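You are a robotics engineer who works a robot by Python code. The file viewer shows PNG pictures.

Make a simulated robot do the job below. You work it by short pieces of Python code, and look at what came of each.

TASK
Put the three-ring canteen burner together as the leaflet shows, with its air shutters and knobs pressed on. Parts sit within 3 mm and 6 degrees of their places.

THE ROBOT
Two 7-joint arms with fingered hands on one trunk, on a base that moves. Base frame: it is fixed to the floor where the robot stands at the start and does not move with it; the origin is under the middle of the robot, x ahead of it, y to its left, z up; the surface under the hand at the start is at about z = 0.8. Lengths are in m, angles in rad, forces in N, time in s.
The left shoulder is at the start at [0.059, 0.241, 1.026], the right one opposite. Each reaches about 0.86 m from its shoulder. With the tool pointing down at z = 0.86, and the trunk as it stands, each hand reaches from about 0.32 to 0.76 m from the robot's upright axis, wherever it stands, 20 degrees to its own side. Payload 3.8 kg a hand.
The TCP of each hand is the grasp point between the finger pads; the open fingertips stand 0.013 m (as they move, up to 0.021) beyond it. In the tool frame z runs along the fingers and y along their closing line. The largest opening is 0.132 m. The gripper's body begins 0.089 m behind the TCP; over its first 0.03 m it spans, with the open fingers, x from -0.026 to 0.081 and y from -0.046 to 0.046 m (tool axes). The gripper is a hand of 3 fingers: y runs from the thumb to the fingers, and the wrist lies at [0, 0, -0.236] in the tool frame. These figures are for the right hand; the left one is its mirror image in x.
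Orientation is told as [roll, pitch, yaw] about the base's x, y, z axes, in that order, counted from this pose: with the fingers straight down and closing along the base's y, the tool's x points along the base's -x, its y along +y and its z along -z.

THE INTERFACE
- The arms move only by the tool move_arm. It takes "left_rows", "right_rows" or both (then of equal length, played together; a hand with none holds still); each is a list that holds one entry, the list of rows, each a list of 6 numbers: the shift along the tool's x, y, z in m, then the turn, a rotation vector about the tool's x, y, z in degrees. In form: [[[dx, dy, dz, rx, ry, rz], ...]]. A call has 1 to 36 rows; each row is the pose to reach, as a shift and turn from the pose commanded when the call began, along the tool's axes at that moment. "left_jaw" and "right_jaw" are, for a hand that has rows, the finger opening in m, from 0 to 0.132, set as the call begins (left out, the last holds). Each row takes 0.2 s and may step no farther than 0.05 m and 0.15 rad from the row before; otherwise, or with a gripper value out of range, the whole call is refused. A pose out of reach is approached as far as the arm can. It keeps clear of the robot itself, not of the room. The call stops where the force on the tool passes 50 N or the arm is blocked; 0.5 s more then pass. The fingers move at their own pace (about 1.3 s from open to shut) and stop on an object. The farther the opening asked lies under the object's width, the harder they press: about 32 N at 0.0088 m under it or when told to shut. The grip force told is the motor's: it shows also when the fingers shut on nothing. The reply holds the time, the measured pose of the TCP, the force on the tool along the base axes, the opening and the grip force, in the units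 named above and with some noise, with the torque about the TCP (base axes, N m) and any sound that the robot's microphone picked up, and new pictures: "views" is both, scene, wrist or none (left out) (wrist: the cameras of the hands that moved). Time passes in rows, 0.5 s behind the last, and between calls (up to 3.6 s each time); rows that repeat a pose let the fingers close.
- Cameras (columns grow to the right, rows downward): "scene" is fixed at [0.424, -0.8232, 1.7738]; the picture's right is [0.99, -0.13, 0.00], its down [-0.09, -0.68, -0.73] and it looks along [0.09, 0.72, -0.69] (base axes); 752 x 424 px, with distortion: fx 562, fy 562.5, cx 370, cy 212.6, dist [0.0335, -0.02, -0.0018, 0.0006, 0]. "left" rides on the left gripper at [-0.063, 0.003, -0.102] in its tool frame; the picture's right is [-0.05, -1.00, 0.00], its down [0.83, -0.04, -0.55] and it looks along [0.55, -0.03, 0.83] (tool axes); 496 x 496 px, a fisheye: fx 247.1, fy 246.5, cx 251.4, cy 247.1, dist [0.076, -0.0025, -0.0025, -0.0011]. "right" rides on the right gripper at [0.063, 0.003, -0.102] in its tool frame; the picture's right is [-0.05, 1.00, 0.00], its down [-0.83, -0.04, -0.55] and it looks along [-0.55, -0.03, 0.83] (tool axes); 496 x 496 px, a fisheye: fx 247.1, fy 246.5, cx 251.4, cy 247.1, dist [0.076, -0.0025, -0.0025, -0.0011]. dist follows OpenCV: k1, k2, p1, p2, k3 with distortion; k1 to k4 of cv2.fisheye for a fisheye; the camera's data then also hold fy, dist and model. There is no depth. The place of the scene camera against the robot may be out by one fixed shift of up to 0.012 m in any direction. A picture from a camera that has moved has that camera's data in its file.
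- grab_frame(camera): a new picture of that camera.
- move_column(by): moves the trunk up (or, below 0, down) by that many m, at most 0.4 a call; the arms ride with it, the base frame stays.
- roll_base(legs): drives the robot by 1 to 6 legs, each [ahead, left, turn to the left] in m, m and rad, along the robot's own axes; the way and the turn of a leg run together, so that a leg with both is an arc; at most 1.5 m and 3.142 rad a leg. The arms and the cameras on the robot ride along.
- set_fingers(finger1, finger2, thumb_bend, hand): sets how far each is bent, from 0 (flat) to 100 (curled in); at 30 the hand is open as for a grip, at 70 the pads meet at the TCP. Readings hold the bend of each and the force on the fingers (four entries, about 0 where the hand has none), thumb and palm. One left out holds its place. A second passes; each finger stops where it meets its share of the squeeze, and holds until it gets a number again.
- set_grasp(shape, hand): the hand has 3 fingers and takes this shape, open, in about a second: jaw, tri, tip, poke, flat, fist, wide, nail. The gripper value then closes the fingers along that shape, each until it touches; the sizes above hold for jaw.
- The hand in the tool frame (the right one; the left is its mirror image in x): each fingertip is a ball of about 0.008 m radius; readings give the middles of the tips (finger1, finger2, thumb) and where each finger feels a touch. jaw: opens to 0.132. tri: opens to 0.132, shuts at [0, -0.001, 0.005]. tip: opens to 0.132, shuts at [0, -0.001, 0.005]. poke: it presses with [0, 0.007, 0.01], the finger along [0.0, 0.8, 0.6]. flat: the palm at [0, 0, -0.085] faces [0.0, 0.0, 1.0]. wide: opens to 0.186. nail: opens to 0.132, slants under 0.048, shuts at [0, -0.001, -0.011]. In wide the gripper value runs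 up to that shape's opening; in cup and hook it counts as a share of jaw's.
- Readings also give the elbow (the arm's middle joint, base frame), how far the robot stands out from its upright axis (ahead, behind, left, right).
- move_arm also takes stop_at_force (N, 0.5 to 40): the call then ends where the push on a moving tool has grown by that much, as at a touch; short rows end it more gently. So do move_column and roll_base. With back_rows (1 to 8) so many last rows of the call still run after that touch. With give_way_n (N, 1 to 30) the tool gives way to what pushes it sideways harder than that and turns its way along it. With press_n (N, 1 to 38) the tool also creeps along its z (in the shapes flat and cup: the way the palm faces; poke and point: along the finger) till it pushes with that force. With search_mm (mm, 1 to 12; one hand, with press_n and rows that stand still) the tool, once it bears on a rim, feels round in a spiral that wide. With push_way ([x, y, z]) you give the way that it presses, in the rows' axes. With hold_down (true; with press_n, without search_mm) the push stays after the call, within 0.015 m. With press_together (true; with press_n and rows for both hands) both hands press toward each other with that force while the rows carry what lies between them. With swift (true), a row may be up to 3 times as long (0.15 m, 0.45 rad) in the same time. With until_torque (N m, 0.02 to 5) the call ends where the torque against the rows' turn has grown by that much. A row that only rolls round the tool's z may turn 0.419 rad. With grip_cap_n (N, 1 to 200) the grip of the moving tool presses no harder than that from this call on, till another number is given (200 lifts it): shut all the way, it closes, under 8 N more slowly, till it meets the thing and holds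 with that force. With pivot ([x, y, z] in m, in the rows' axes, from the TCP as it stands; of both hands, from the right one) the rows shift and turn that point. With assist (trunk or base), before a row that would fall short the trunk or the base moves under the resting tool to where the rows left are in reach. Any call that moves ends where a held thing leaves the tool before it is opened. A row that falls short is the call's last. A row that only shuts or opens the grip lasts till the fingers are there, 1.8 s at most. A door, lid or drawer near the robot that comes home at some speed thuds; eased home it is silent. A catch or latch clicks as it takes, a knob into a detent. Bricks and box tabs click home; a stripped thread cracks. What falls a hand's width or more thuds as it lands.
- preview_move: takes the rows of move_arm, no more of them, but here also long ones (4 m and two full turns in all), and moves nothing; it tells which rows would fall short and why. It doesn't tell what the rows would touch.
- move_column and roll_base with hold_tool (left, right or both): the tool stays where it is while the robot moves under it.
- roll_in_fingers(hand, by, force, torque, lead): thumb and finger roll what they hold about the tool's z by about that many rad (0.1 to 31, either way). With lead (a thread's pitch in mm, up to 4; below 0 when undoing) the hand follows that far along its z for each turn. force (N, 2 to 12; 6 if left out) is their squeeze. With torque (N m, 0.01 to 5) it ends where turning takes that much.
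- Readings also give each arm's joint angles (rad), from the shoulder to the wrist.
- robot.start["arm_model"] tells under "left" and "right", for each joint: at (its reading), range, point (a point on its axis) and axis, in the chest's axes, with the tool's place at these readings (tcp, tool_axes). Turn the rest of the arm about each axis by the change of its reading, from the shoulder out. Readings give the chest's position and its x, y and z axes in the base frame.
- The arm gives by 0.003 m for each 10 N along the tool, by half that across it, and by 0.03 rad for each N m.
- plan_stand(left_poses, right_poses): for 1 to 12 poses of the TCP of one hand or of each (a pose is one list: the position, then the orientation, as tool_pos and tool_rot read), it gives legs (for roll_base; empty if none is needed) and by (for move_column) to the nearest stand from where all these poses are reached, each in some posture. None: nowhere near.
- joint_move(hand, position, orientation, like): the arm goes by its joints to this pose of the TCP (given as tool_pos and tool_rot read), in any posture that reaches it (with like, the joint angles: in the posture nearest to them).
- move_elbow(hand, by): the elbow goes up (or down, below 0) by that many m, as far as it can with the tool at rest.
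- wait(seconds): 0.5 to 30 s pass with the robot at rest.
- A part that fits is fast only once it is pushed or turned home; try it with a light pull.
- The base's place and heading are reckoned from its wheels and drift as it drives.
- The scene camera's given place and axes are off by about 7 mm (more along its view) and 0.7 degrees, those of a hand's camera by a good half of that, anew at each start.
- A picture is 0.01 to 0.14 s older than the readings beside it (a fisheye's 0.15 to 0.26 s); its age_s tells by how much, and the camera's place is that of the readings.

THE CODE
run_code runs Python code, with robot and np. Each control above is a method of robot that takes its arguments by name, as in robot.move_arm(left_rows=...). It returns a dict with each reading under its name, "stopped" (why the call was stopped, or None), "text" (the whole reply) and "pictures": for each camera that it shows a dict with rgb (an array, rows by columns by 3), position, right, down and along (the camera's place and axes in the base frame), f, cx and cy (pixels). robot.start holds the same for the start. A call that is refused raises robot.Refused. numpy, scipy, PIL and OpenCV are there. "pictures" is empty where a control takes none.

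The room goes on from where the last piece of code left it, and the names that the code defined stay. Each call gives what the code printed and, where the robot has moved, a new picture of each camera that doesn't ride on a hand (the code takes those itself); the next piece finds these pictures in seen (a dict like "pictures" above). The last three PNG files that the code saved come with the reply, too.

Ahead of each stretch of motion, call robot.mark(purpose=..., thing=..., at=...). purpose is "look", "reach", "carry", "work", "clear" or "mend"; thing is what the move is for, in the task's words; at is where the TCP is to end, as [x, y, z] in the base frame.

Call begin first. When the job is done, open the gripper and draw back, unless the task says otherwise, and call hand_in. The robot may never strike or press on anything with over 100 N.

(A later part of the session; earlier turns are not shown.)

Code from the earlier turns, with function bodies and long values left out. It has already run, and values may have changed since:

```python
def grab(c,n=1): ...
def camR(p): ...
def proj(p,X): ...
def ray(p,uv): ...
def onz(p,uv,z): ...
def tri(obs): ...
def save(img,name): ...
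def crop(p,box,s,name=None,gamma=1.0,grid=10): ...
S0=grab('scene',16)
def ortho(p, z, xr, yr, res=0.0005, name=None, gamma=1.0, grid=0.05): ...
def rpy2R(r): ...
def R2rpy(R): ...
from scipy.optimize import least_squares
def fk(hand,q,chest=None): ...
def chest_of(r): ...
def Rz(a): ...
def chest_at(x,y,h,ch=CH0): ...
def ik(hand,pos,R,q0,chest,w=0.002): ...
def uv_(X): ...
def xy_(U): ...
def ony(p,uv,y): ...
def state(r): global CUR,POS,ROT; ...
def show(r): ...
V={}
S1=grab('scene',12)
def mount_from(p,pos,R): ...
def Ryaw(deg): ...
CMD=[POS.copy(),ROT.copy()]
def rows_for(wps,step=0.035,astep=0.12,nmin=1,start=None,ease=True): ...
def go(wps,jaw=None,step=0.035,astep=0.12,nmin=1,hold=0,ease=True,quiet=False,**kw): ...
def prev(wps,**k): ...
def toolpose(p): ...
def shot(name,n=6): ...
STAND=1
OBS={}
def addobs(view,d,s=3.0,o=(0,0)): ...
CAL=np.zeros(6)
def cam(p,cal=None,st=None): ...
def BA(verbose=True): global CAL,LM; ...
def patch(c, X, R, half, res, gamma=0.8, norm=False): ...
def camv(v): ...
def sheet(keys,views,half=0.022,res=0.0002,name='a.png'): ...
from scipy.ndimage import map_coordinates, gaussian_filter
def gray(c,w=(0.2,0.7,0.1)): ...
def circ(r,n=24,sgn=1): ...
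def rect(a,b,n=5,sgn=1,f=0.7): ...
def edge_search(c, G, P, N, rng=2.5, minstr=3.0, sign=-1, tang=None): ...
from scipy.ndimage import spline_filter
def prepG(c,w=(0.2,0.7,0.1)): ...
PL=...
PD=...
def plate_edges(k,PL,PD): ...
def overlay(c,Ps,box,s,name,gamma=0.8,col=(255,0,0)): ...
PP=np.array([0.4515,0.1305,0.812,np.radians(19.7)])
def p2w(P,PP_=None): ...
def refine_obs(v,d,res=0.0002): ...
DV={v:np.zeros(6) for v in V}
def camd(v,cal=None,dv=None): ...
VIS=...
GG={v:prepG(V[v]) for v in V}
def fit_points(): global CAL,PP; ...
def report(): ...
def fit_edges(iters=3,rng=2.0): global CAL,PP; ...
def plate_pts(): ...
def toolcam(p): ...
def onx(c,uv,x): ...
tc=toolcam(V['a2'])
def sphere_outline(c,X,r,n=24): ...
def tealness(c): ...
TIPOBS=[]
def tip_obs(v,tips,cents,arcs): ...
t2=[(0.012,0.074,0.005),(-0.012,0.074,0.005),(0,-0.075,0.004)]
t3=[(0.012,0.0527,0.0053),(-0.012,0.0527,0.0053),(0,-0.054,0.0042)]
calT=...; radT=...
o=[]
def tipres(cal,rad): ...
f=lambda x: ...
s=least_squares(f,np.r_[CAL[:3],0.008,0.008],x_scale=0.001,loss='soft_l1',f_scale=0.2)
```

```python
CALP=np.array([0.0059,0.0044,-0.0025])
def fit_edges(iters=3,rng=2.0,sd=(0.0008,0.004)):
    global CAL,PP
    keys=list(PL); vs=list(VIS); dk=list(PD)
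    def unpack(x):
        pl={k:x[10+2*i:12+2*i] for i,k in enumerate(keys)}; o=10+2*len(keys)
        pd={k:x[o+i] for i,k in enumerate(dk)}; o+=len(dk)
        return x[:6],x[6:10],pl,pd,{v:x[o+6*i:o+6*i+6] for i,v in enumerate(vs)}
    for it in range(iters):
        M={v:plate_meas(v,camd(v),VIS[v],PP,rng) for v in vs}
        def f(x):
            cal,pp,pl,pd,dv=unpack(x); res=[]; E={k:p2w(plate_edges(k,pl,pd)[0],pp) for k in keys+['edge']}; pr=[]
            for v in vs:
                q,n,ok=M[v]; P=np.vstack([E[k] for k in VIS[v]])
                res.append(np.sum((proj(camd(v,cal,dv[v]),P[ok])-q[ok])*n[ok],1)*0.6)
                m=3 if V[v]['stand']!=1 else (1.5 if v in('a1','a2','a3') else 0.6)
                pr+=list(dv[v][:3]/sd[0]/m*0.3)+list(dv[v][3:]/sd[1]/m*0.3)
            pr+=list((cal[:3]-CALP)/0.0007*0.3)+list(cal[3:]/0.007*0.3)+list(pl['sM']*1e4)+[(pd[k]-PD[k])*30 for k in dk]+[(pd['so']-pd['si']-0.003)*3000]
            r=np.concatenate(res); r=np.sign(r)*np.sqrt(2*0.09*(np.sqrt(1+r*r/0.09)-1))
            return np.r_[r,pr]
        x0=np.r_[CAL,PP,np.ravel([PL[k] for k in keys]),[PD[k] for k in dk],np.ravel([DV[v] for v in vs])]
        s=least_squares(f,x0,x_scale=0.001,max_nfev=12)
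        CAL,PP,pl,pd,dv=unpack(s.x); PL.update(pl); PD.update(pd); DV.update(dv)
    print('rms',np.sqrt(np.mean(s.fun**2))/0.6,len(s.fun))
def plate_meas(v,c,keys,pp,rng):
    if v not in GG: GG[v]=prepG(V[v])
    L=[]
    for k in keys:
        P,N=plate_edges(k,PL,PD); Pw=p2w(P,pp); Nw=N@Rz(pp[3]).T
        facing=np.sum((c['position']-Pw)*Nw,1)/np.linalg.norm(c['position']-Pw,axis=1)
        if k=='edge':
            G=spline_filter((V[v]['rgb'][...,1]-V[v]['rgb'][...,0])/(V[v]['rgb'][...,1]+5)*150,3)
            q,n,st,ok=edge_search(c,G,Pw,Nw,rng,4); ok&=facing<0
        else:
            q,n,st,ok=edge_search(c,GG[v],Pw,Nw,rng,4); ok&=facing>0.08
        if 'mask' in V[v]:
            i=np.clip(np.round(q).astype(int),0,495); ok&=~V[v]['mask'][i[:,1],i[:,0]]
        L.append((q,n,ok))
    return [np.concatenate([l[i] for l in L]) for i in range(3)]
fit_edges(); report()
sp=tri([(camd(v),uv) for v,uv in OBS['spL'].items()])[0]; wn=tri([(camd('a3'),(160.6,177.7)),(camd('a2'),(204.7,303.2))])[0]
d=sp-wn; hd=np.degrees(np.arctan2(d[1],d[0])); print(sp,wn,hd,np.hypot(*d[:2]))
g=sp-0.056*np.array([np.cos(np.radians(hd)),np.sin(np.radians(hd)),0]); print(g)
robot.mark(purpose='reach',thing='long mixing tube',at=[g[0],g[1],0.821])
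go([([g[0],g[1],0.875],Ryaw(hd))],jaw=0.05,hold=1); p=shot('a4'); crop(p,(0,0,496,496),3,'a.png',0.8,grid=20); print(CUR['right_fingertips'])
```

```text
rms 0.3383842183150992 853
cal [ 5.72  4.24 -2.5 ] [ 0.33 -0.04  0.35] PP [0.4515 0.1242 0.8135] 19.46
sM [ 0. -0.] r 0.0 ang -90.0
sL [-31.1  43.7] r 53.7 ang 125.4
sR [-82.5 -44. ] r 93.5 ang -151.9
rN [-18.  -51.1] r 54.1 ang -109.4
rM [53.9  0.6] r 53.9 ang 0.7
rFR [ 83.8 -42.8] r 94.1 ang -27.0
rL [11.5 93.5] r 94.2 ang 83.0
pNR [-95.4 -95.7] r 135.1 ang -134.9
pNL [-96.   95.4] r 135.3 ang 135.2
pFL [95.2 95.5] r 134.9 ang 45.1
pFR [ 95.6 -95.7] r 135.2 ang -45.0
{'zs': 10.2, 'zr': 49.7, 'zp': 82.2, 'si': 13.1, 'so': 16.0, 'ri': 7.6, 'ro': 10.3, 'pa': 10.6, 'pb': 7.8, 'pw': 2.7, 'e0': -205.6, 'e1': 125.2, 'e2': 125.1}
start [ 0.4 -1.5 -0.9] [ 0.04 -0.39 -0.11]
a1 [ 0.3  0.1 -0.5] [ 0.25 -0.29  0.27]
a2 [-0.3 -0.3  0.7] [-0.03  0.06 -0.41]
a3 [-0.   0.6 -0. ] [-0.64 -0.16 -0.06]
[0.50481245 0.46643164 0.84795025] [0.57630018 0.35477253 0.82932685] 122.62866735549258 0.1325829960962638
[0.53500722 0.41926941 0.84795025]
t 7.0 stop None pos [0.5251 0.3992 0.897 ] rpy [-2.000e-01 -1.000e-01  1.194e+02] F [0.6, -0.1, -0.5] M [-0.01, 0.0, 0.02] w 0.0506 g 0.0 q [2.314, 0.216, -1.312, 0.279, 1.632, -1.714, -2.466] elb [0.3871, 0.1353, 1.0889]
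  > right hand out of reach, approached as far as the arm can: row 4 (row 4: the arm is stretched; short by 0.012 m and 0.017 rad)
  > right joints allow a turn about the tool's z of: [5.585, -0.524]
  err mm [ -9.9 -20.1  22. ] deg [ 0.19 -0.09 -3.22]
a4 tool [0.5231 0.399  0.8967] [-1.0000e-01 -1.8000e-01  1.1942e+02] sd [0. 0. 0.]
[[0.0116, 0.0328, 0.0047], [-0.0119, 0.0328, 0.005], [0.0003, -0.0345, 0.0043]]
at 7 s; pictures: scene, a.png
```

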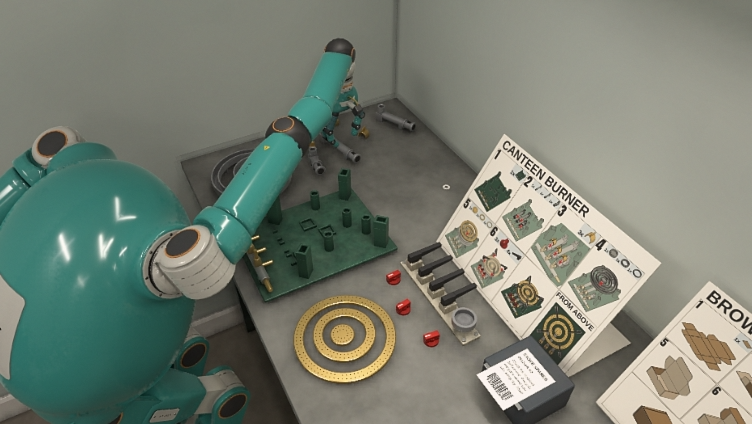

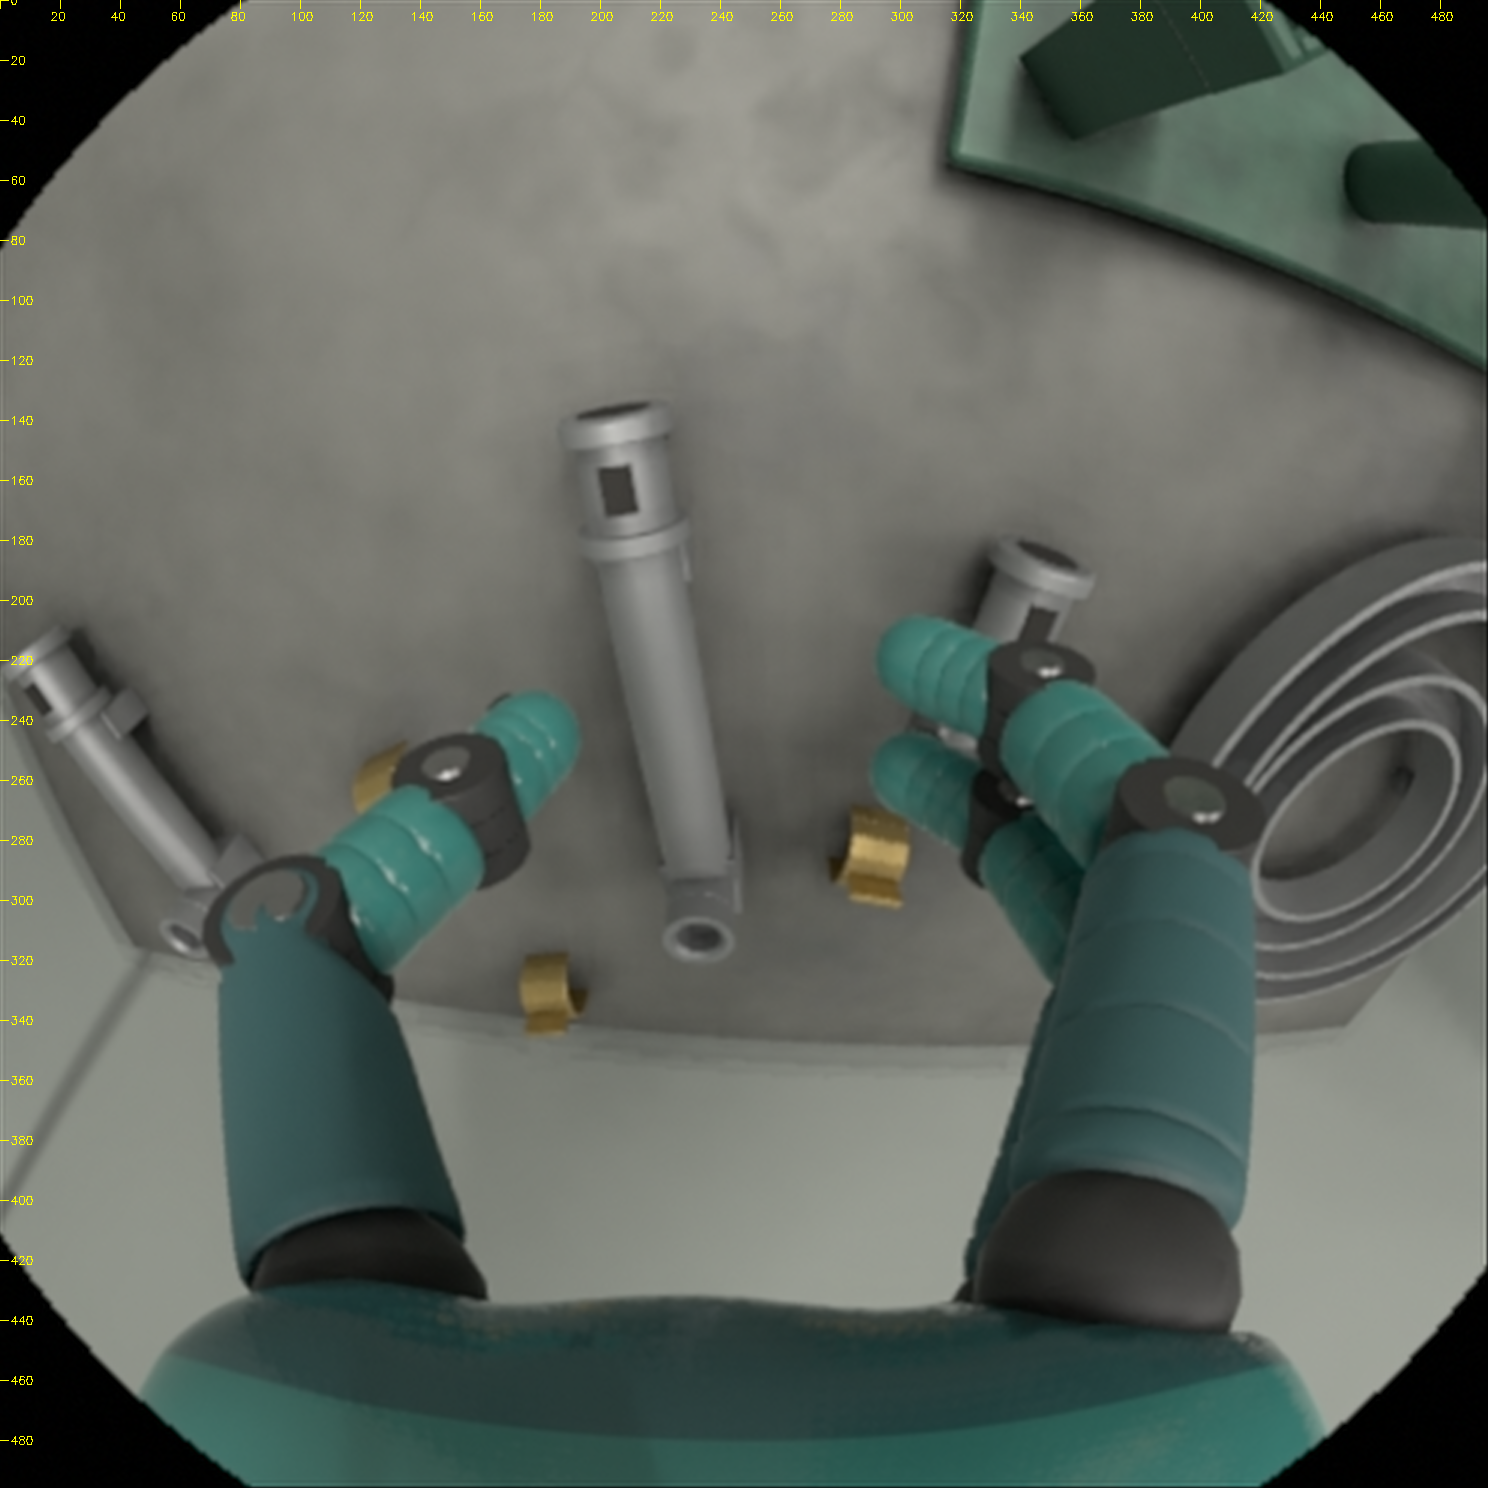

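```python
CMD[:]=[V['a4']['tp'],V['a4']['tR']]
def reach(P,yaw,bx,by,bh,R=None):
    ch=chest_at(bx,by,np.radians(bh)); best=None
    R=Ryaw(yaw) if R is None else R
    for q0 in ([2.4,0.9,-1.1,1.5,2,-1.8,0],[2.4,1.5,-1.2,2.2,2,-1.6,1.0],[2.3,0.3,-1.3,0.6,1.6,-1.7,-1.5]):
        q,e,er=ik('right',np.array(P),R,np.array(q0),ch)
        if best is None or e+er*0.2<best[1]+best[2]*0.2-1e-4: best=(q,e,er)
    return best
for nm,P,yaw in [('long pick',(0.535,0.419,0.93),122.6),('long place',p2w([-0.055,0,0.02]),20),('long over',p2w([-0.055,0,0.12]),20),('short place',p2w([-0.083,-0.044,0.04]),-70),('short over',p2w([-0.083,-0.044,0.12]),-70),('med place',p2w([-0.031,0.044,0.04]),-70),('shutter R',p2w([-0.133,-0.044,0.04]),20),('shutter L',p2w([-0.133,0.044,0.04]),20)]:
    print(nm)
    for st in [(0,0,35.6),(0,0,44),(-0.01,0.028,40)]:
        q,e,er=reach(P,yaw,*st); print('   ',st,round(e,4),round(np.degrees(er),1),q.round(2))
```

```text
long pick
    (0, 0, 35.6) 0.0119 4.0 [ 2.38  0.19 -1.36  0.2   1.68 -1.7  -2.56]
    (0, 0, 44) 0.0 0.0 [ 2.3   0.48 -1.28  0.51  1.62 -1.78 -2.4 ]
    (-0.01, 0.028, 40) 0.0 0.0 [ 2.31  0.46 -1.28  0.53  1.62 -1.78 -2.42]
long place
    (0, 0, 35.6) 0.0 0.0 [ 2.01  1.26 -1.25  2.31  1.73 -1.53  0.22]
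    (0, 0, 44) 0.0 0.0 [ 1.99  1.49 -1.26  2.45  1.76 -1.48  0.26]
    (-0.01, 0.028, 40) 0.0 0.0 [ 1.99  1.5  -1.26  2.44  1.76 -1.48  0.18]
long over
    (0, 0, 35.6) 0.0 0.0 [ 2.21  1.28 -1.14  2.21  1.99 -1.69  0.18]
    (0, 0, 44) 0.0 0.0 [ 2.2   1.51 -1.14  2.34  2.04 -1.67  0.22]
    (-0.01, 0.028, 40) 0.0 0.0 [ 2.19  1.51 -1.13  2.33  2.04 -1.67  0.14]
short place
    (0, 0, 35.6) 0.0 0.0 [ 2.14  1.44 -1.32  2.47  1.83 -1.48  1.77]
    (0, 0, 44) 0.0053 1.7 [ 1.27  1.25 -0.26  2.51  1.84 -2.01  1.93]
    (-0.01, 0.028, 40) 0.003 1.0 [ 1.24  1.27 -0.23  2.51  1.83 -2.01  1.84]
short over
    (0, 0, 35.6) 0.0 0.0 [ 2.37  1.47 -1.3   2.37  2.07 -1.59  1.71]
    (0, 0, 44) 0.0 0.0 [ 2.34  1.7  -1.25  2.48  2.13 -1.62  1.75]
    (-0.01, 0.028, 40) 0.0 0.0 [ 2.32  1.71 -1.24  2.47  2.12 -1.63  1.65]
med place
    (0, 0, 35.6) 0.0 0.0 [ 2.16  1.14 -1.36  2.14  1.78 -1.51  1.75]
    (0, 0, 44) 0.0 0.0 [ 2.13  1.36 -1.35  2.28  1.8  -1.5   1.81]
    (-0.01, 0.028, 40) 0.0 0.0 [ 2.12  1.36 -1.34  2.27  1.8  -1.5   1.74]
shutter R
    (0, 0, 35.6) 0.0099 3.2 [ 1.54  1.04 -0.54  2.51  1.85 -2.01  0.51]
    (0, 0, 44) 0.0252 7.9 [ 1.39  1.19 -0.36  2.51  1.97 -2.01  0.51]
    (-0.01, 0.028, 40) 0.0237 7.4 [ 1.34  1.22 -0.31  2.51  1.96 -2.01  0.39]
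shutter L
    (0, 0, 35.6) 0.0 0.0 [ 2.13  1.03 -1.22  2.41  1.8  -1.55  0.57]
    (0, 0, 44) 0.0007 0.2 [ 1.63  0.92 -0.64  2.51  1.78 -2.01  0.77]
    (-0.01, 0.028, 40) 0.0026 0.8 [ 1.62  0.93 -0.63  2.51  1.8  -2.01  0.69]
at 7 s; pictures: none, as the robot has not moved
```

```python
robot.mark(purpose='reach',thing='long mixing tube',at=[0.535,0.419,0.821])
def roll(legs,**kw):
    global STAND
    r=robot.roll_base(legs=legs,**kw); show(r); STAND+=1; print(r['robot x, y, heading'],r['chest position'],r['stands out'])
    CMD[:]=[POS.copy(),ROT.copy()]
    return r
r=roll([[0,0,0.125]],hold_tool='right')
p=shot('b1'); CMD[:]=[p['tp'],p['tR']]
o1=crop(V['a4'],(170,120,270,340),6,None,0.8); o2=crop(V['b1'],(170,120,270,340),6,None,0.8); save(np.hstack([o1,o2]),'a.png')
```

```text
t 8.6 stop None pos [0.5243 0.4005 0.8971] rpy [ -0.4  -0.3 119.7] F [-0.2, 0.5, 0.5] M [-0.01, -0.02, 0.04] w 0.0505 g 0.2 q [2.19, 0.588, -1.311, 0.833, 1.655, -1.682, -2.182] elb [0.4676, 0.1083, 1.0961]
[0.0017, 0.0006, 0.742] [0.0364, 0.0334, 1.0388] [0.728, 0.303, 0.317, 0.313]
b1 tool [0.5227 0.3993 0.896 ] [ -0.3   -0.27 119.69] sd [0. 0. 0.]
at 9 s; pictures: scene, a.png
```

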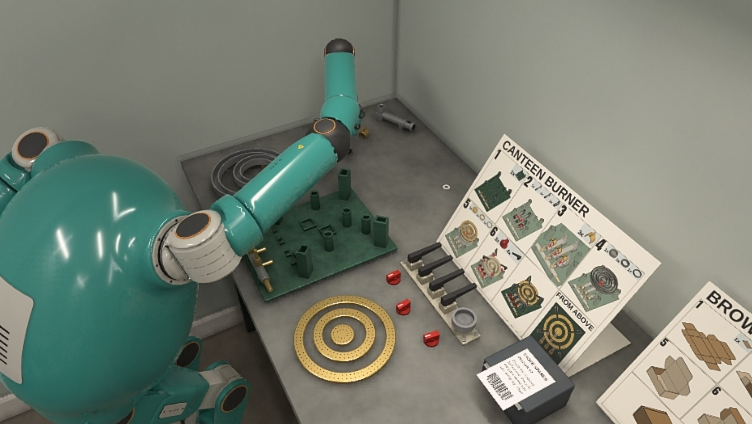

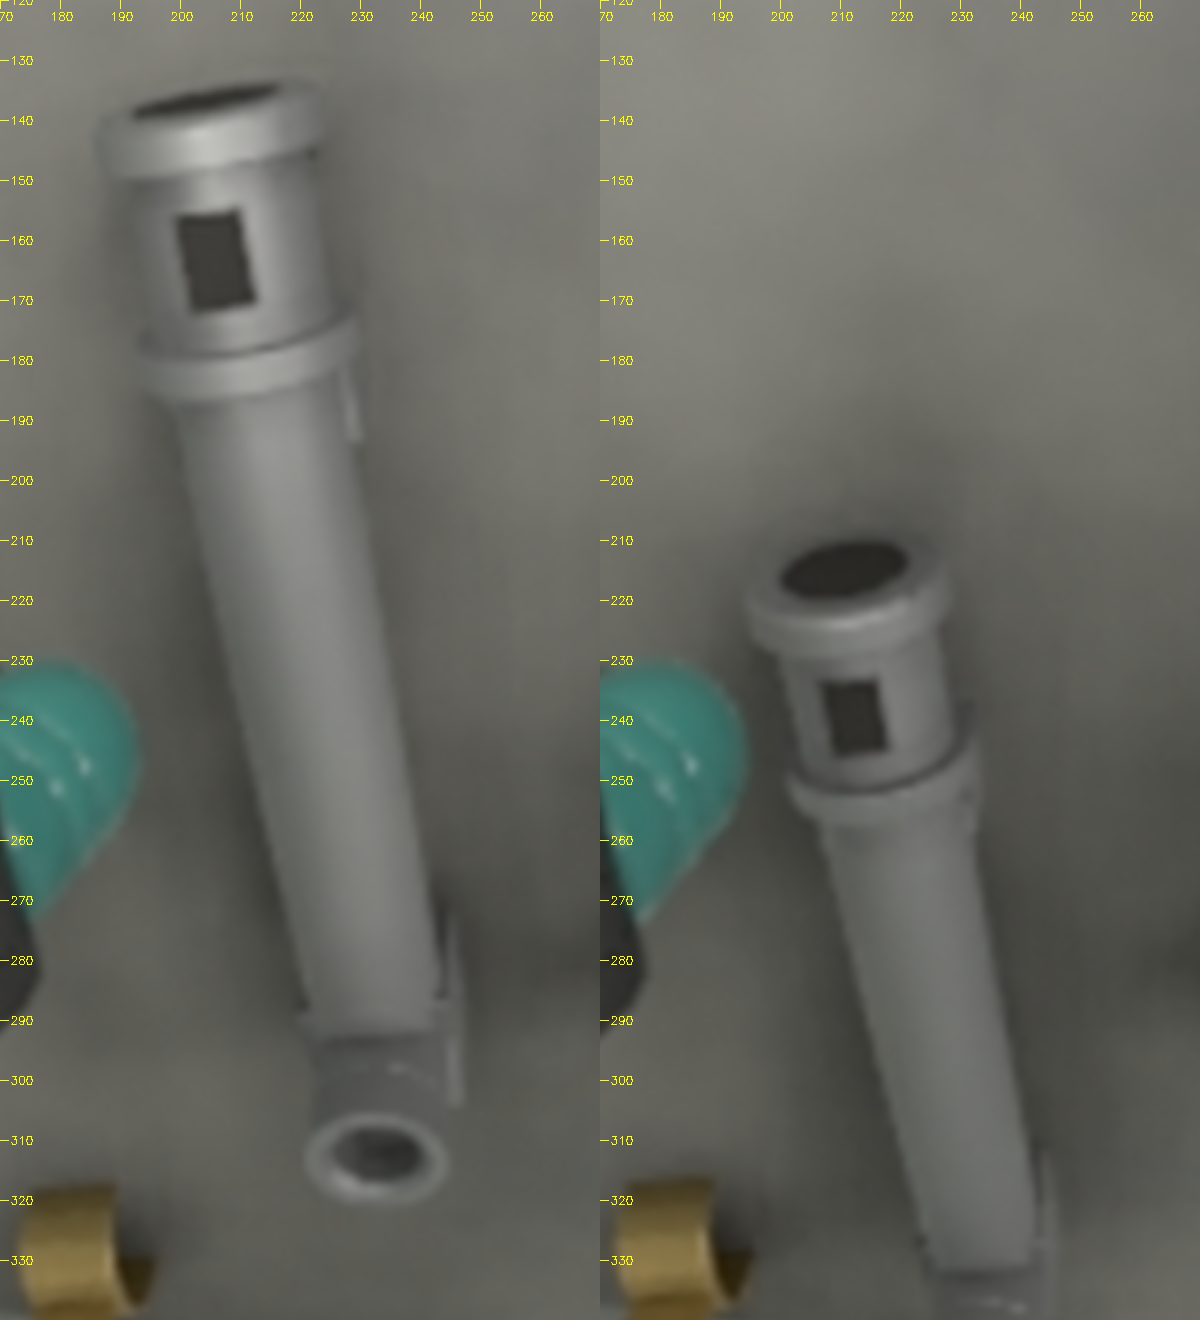

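```python
print(CUR['text'])
save(np.hstack([crop(V['a4'],(0,0,496,440),1.8,None,0.8,grid=40),crop(V['b1'],(0,0,496,440),1.8,None,0.8,grid=40)]),'a.png')
S2=grab('scene',12); crop(S2,(260,70,440,210),8,'b.png',0.7,grid=20)
crop(V['b1'],(150,190,350,380),7,'c.png',0.7,grid=10)
```

```text
time_s: 8.6
left_tool_pos: [-0.0772, 0.2843, 0.5323]
left_tool_rot: [0.565, 0.045, -0.874]
left_wrist_force: [-0.6, 0.7, -0.4]
left_moment: [-0.03, 0.03, 0.0]
left_width: 0.1319
left_grip_force: 0.1
left_shape: jaw
left_bend: [30.0, 30.0, 30.0]
left_finger forces: [0.0, 0.0, 0.0, 0.0, 0.1, 0.1]
left_fingertips: [[-0.0123, 0.0733, 0.0045], [0.0123, 0.0741, 0.0048], [0.0007, -0.0745, 0.0038]]
left_joint angles: [-0.71, 0.15, -0.171, 2.286, -0.009, -0.496, 0.024]
left_elbow: [-0.3557, 0.0383, 0.9036]
right_tool_pos: [0.5243, 0.4005, 0.8971]
right_tool_rot: [-0.007, -0.005, 2.089]
right_wrist_force: [-0.2, 0.5, 0.5]
right_moment: [-0.01, -0.02, 0.04]
right_width: 0.0505
right_grip_force: 0.2
right_shape: jaw
right_bend: [55.0, 55.0, 55.0]
right_finger forces: [0.0, 0.1, 0.1, 0.0, 0.0, 0.0]
right_fingertips: [[0.0116, 0.0328, 0.0047], [-0.0119, 0.0328, 0.005], [0.0003, -0.0345, 0.0043]]
right_joint angles: [2.19, 0.588, -1.311, 0.833, 1.655, -1.682, -2.182]
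right_elbow: [0.4676, 0.1083, 1.0961]
trunk travel left (down, up): [-0.34, 0.142]
robot x, y, heading: [0.0017, 0.0006, 0.742]
stands out: [0.728, 0.303, 0.317, 0.313]
chest position: [0.0364, 0.0334, 1.0388]
chest axes: [[0.6362, 0.5889, -0.4985], [-0.6792, 0.7339, 0.0001], [0.3659, 0.3385, 0.8669]]
at 9 s; pictures: a.png, b.png, c.png
```

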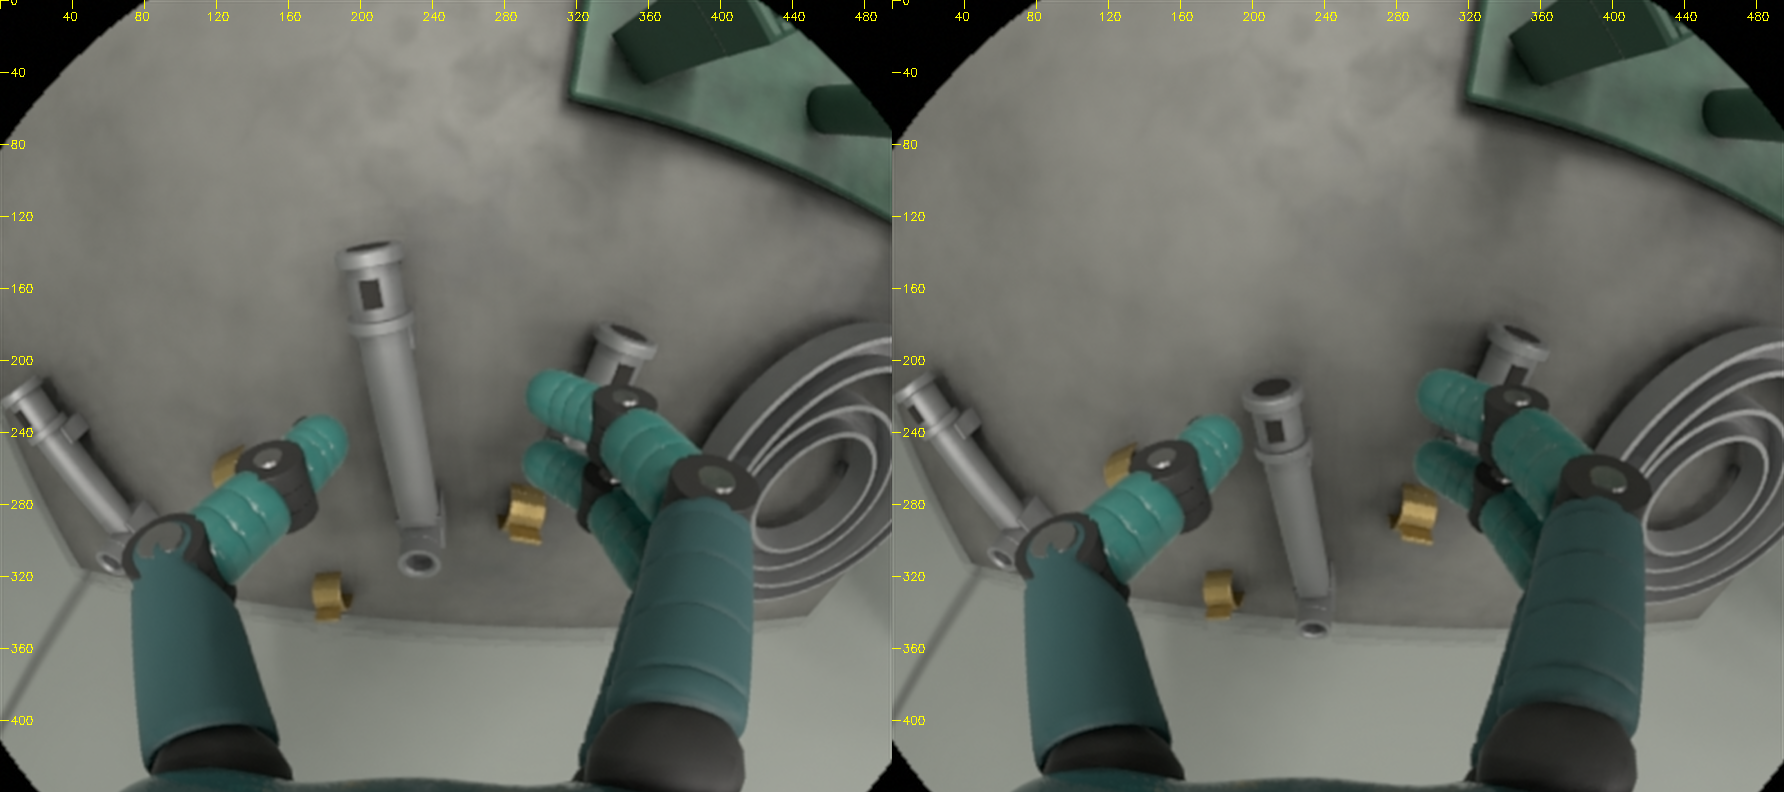

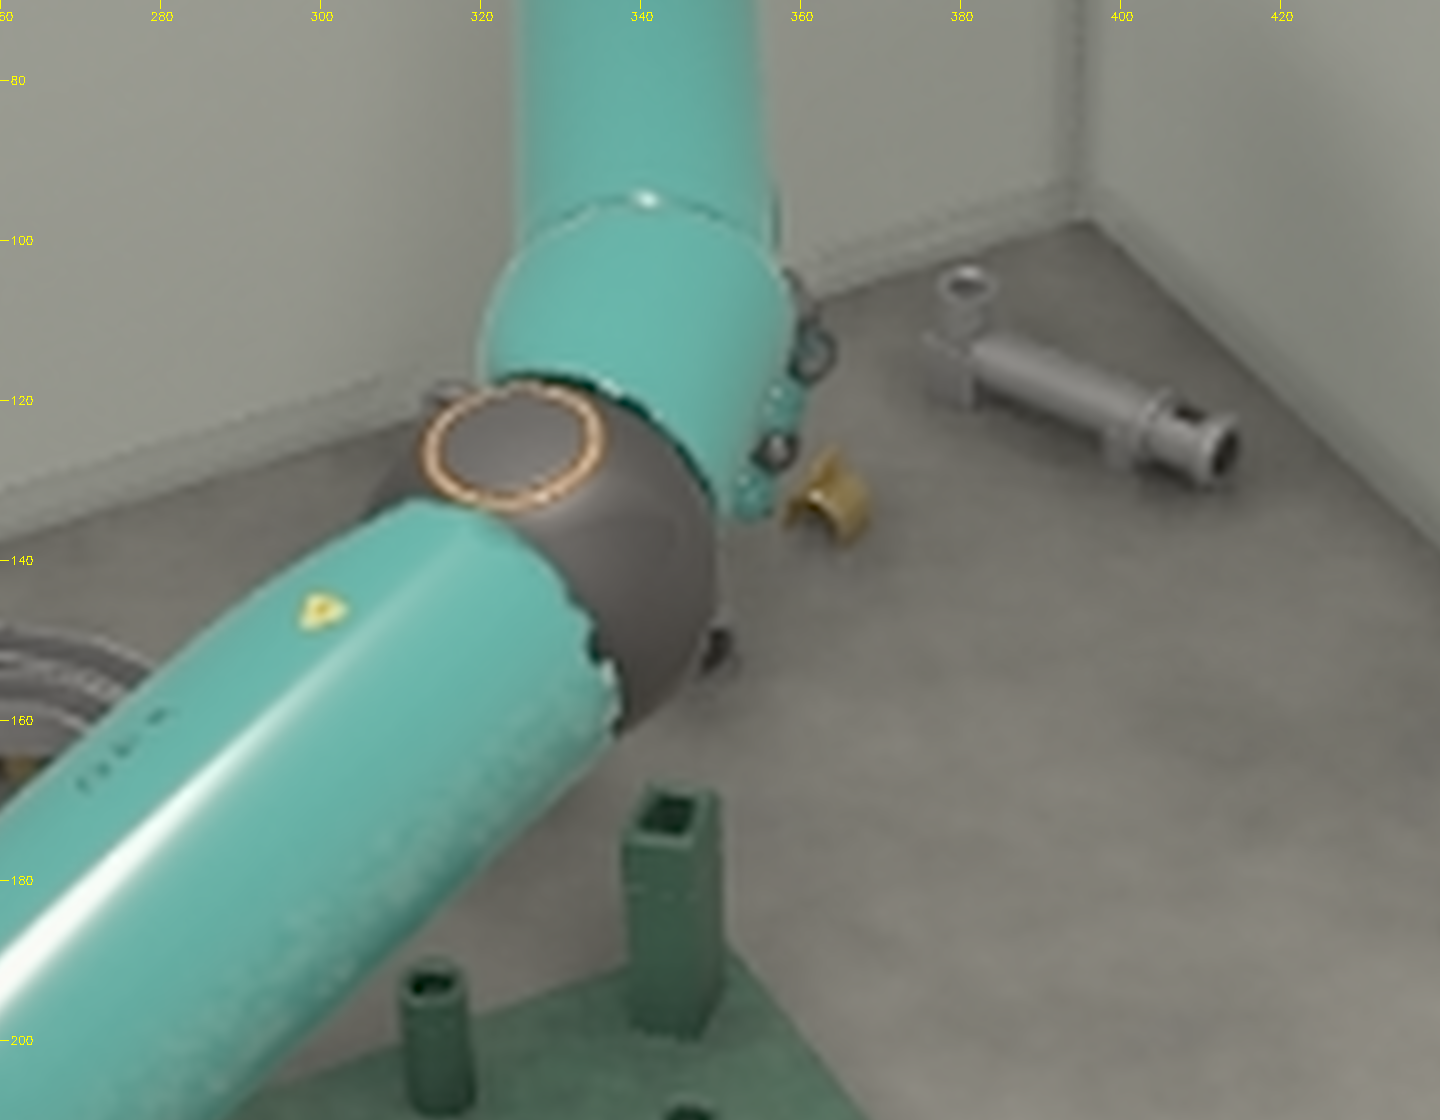

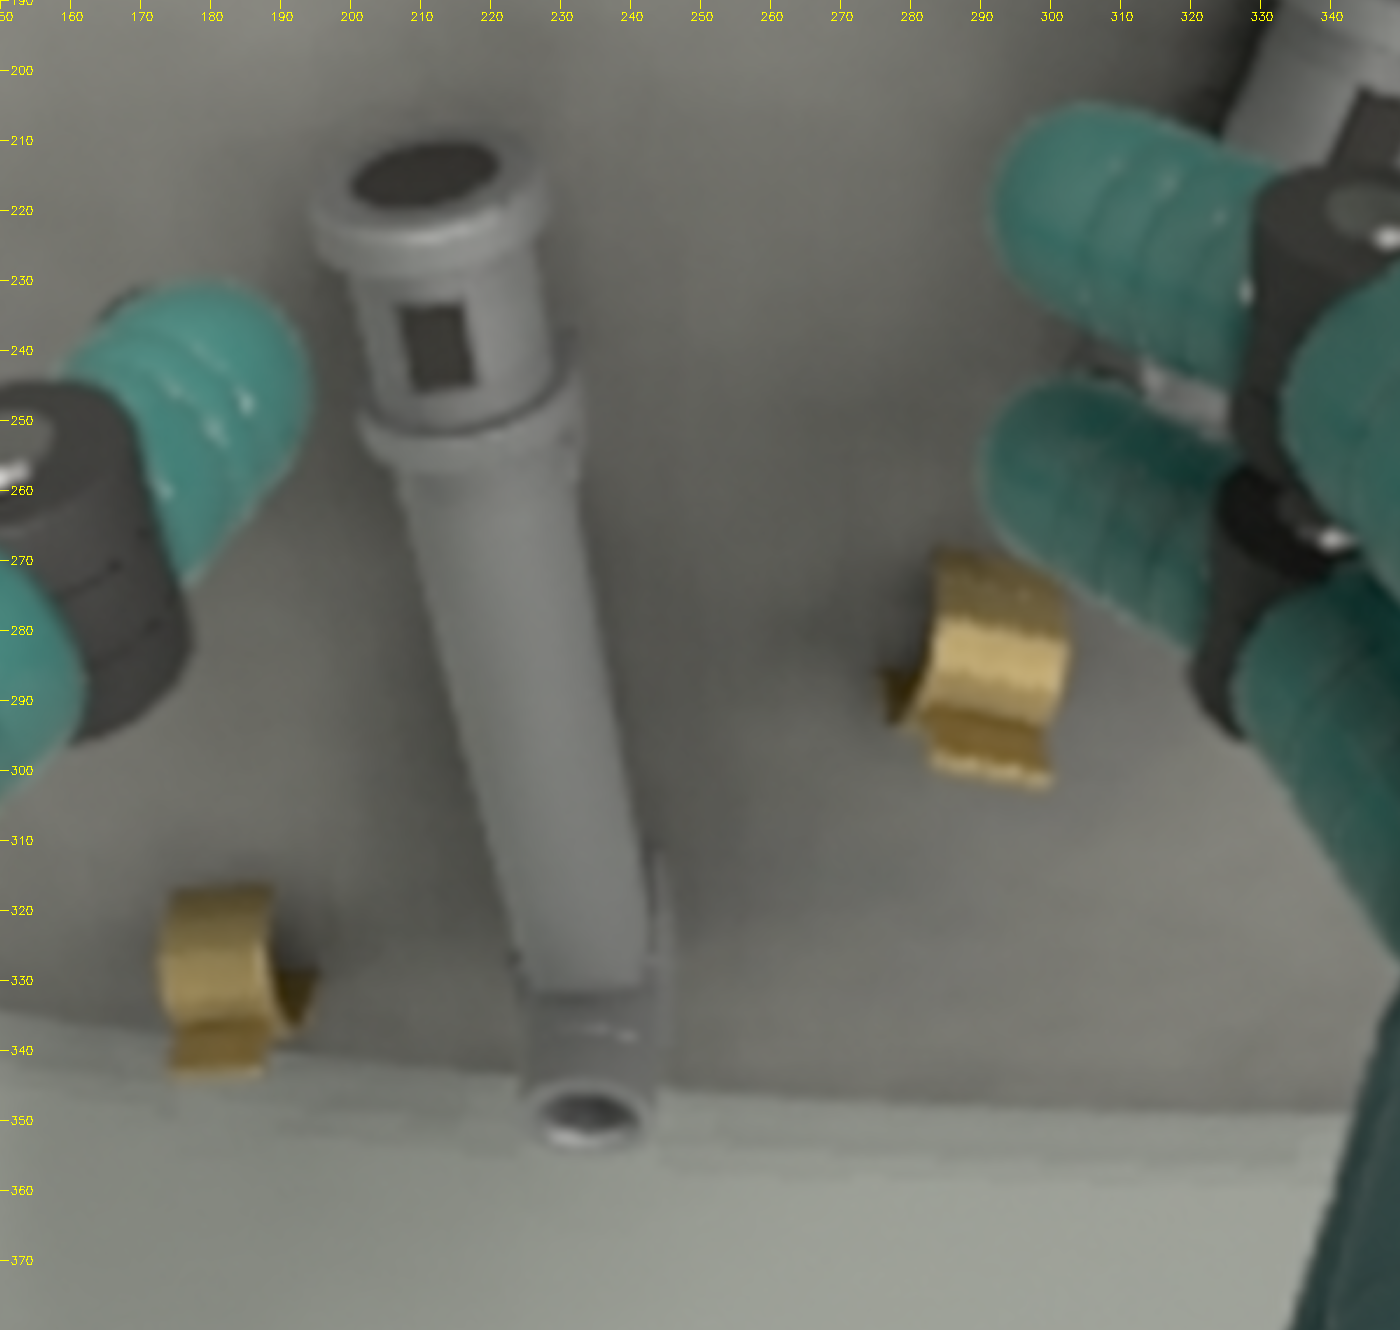

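```python
A4=camd('a4')
wn,e=tri([(camd('a3'),(160.6,177.7)),(A4,(206,163.4))]); print(wn,e)
sp,e=tri([(camd('a3'),OBS['spL']['a3']),(A4,(232.8,312.8))]); print(sp,e)
B1=camd('b1')
wn=onz(B1,(212.4,239.5),0.829); sp=onz(B1,(233.8,349.7),0.848); d=sp-wn; hd=np.degrees(np.arctan2(d[1],d[0])); print(wn,sp,hd,np.hypot(*d[:2]))
g=wn+0.075*np.array([np.cos(np.radians(hd)),np.sin(np.radians(hd)),0]); print(g)
for h in (42.5,48,52,55):
    q,e,er=reach([g[0],g[1],0.92],hd,0,0,h); print(h,round(e,4),q.round(2))
```

```text
[0.56182233 0.35809759 0.86849944] [array([ 1.3, 19.3]), array([  5.7, -33.4])]
[0.50777829 0.43383397 0.89681639] [array([-4.9,  8.5]), array([  9.8, -12.9])]
[0.53167032 0.44535717 0.829     ] [0.46217985 0.55638975 0.848     ] 122.04066370907039 0.1309853374550476
[0.49188125 0.50893255 0.829     ]
42.5 0.0237 [ 2.35  0.18 -1.23  0.19  1.54 -1.62 -2.43]
48 0.0138 [ 2.34  0.28 -1.31  0.19  1.6  -1.68 -2.43]
52 0.0066 [ 2.32  0.35 -1.35  0.2   1.64 -1.72 -2.43]
55 0.0012 [ 2.31  0.41 -1.32  0.21  1.6  -1.76 -2.43]
at 9 s; pictures: none, as the robot has not moved
```

```python
print(onz(A4,(206,163.4),0.829),onz(A4,(232.8,312.8),0.848))
r=robot.wait(seconds=0.5); show(r)
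p=shot('b2'); B2=camd('b2')
save(np.hstack([crop(V['b1'],(170,190,270,380),6,None,0.7),crop(V['b2'],(170,190,270,380),6,None,0.7)]),'a.png')
```

```text
[0.55980272 0.38818771 0.829     ] [0.48860853 0.49978013 0.848     ]
t 9.1 stop None pos [0.5245 0.4003 0.8971] rpy [-4.000e-01 -1.000e-01  1.196e+02] F [-0.1, -0.3, -0.6] M [0.02, 0.02, 0.0] w 0.0505 g 0.0 q [2.19, 0.586, -1.312, 0.831, 1.655, -1.684, -2.182] elb [0.4713, 0.1034, 1.0944]
b2 tool [0.5229 0.3991 0.8961] [ -0.3   -0.24 119.64] sd [0. 0. 0.]
at 9 s; pictures: scene, a.png
```

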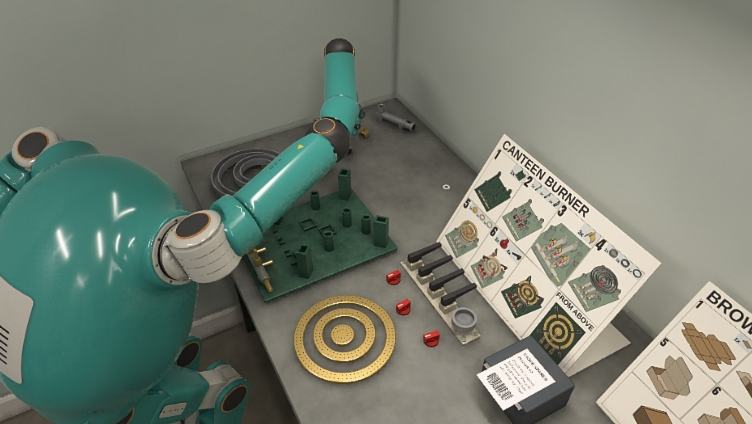

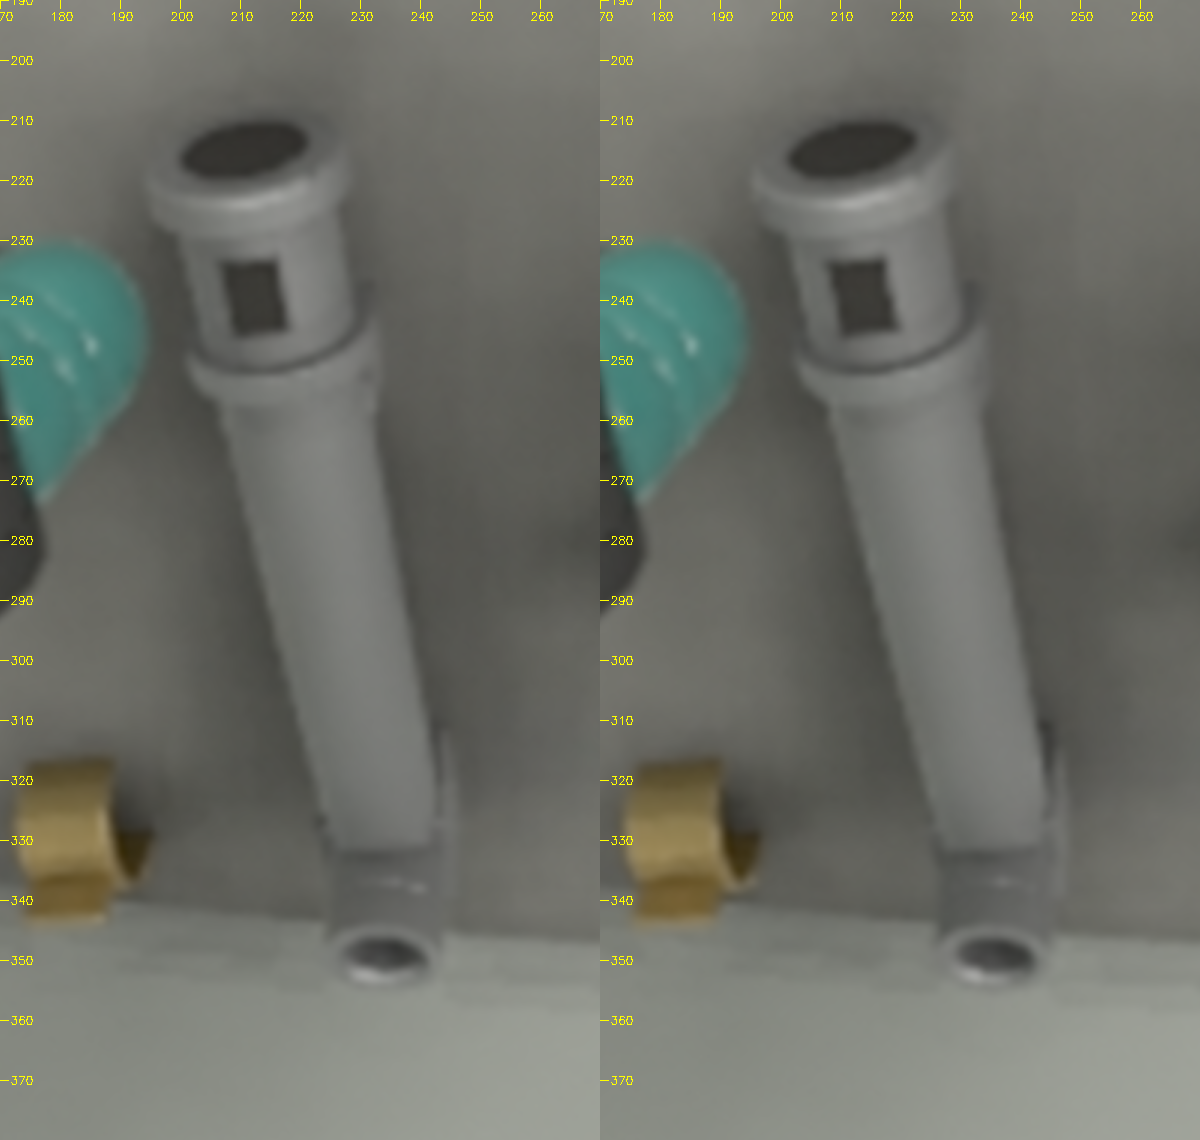

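```python
A1,A2,A3=camd('a1'),camd('a2'),camd('a3')
print('med spigot',tri([(A2,(240.7,380.3)),(A4,(60.7,312)),(A1,(317,365.3))]))
print('med win',tri([(A2,(198.5,368.5)),(A3,(59.3,267.3)),(A4,(12.7,232.7)),(A1,(282.3,365.6))]))
print('sh3 tab',tri([(A3,(257,285.3)),(A4,(291.3,300.5)),(A2,(305,314.2))]))
print('sh1 tab',tri([(A3,(191.3,331.3)),(A4,(181.8,343.8)),(A2,(296.3,357.3))]))
print('sh2 tab',tri([(A2,(245.5,352.8)),(A1,(311.3,342.3))]))
print('wall',uv_(onz(A4,[(200,343),(280,347),(340,349),(448,342)],0.802)).round(3))
print('edge',uv_(onz(A1,[(100,74),(200,85),(300,108),(400,145),(458,171)],0.802)).round(3))
save(np.hstack([crop(S,(0,110,300,424),2.0,None,0.8,grid=40) for S in (S0,S1,S2)]),'a.png')
```

```text
med spigot (array([0.65872992, 0.59552663, 0.8504596 ]), [array([-0.4,  0.8]), array([ 0.9, -1. ]), array([ 0.2, -0.2])])
med win (array([0.72750624, 0.52099605, 0.83522757]), [array([-0. ,  0.3]), array([0.3, 3.1]), array([ 0.4, -3.1]), array([-0.5, -0.4])])
sh3 tab (array([0.43946515, 0.47214971, 0.83156942]), [array([0.4, 1.8]), array([ 0.2, -3. ]), array([0. , 0.4])])
sh1 tab (array([0.5145039 , 0.59785804, 0.83043228]), [array([0.3, 1.9]), array([ 0.4, -1.8]), array([-0.5, -0.2])])
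sh2 tab (array([0.59580643, 0.51851678, 0.83279439]), [array([-0. ,  0.1]), array([-0. , -0.1])])
wall [[0.675 0.421 0.802]
 [0.563 0.418 0.802]
 [0.47  0.423 0.802]
 [0.245 0.424 0.802]]
edge [[ 0.224 -0.238  0.802]
 [ 0.229 -0.071  0.802]
 [ 0.232  0.083  0.802]
 [ 0.236  0.27   0.802]
 [ 0.236  0.425  0.802]]
at 9 s; pictures: a.png
```

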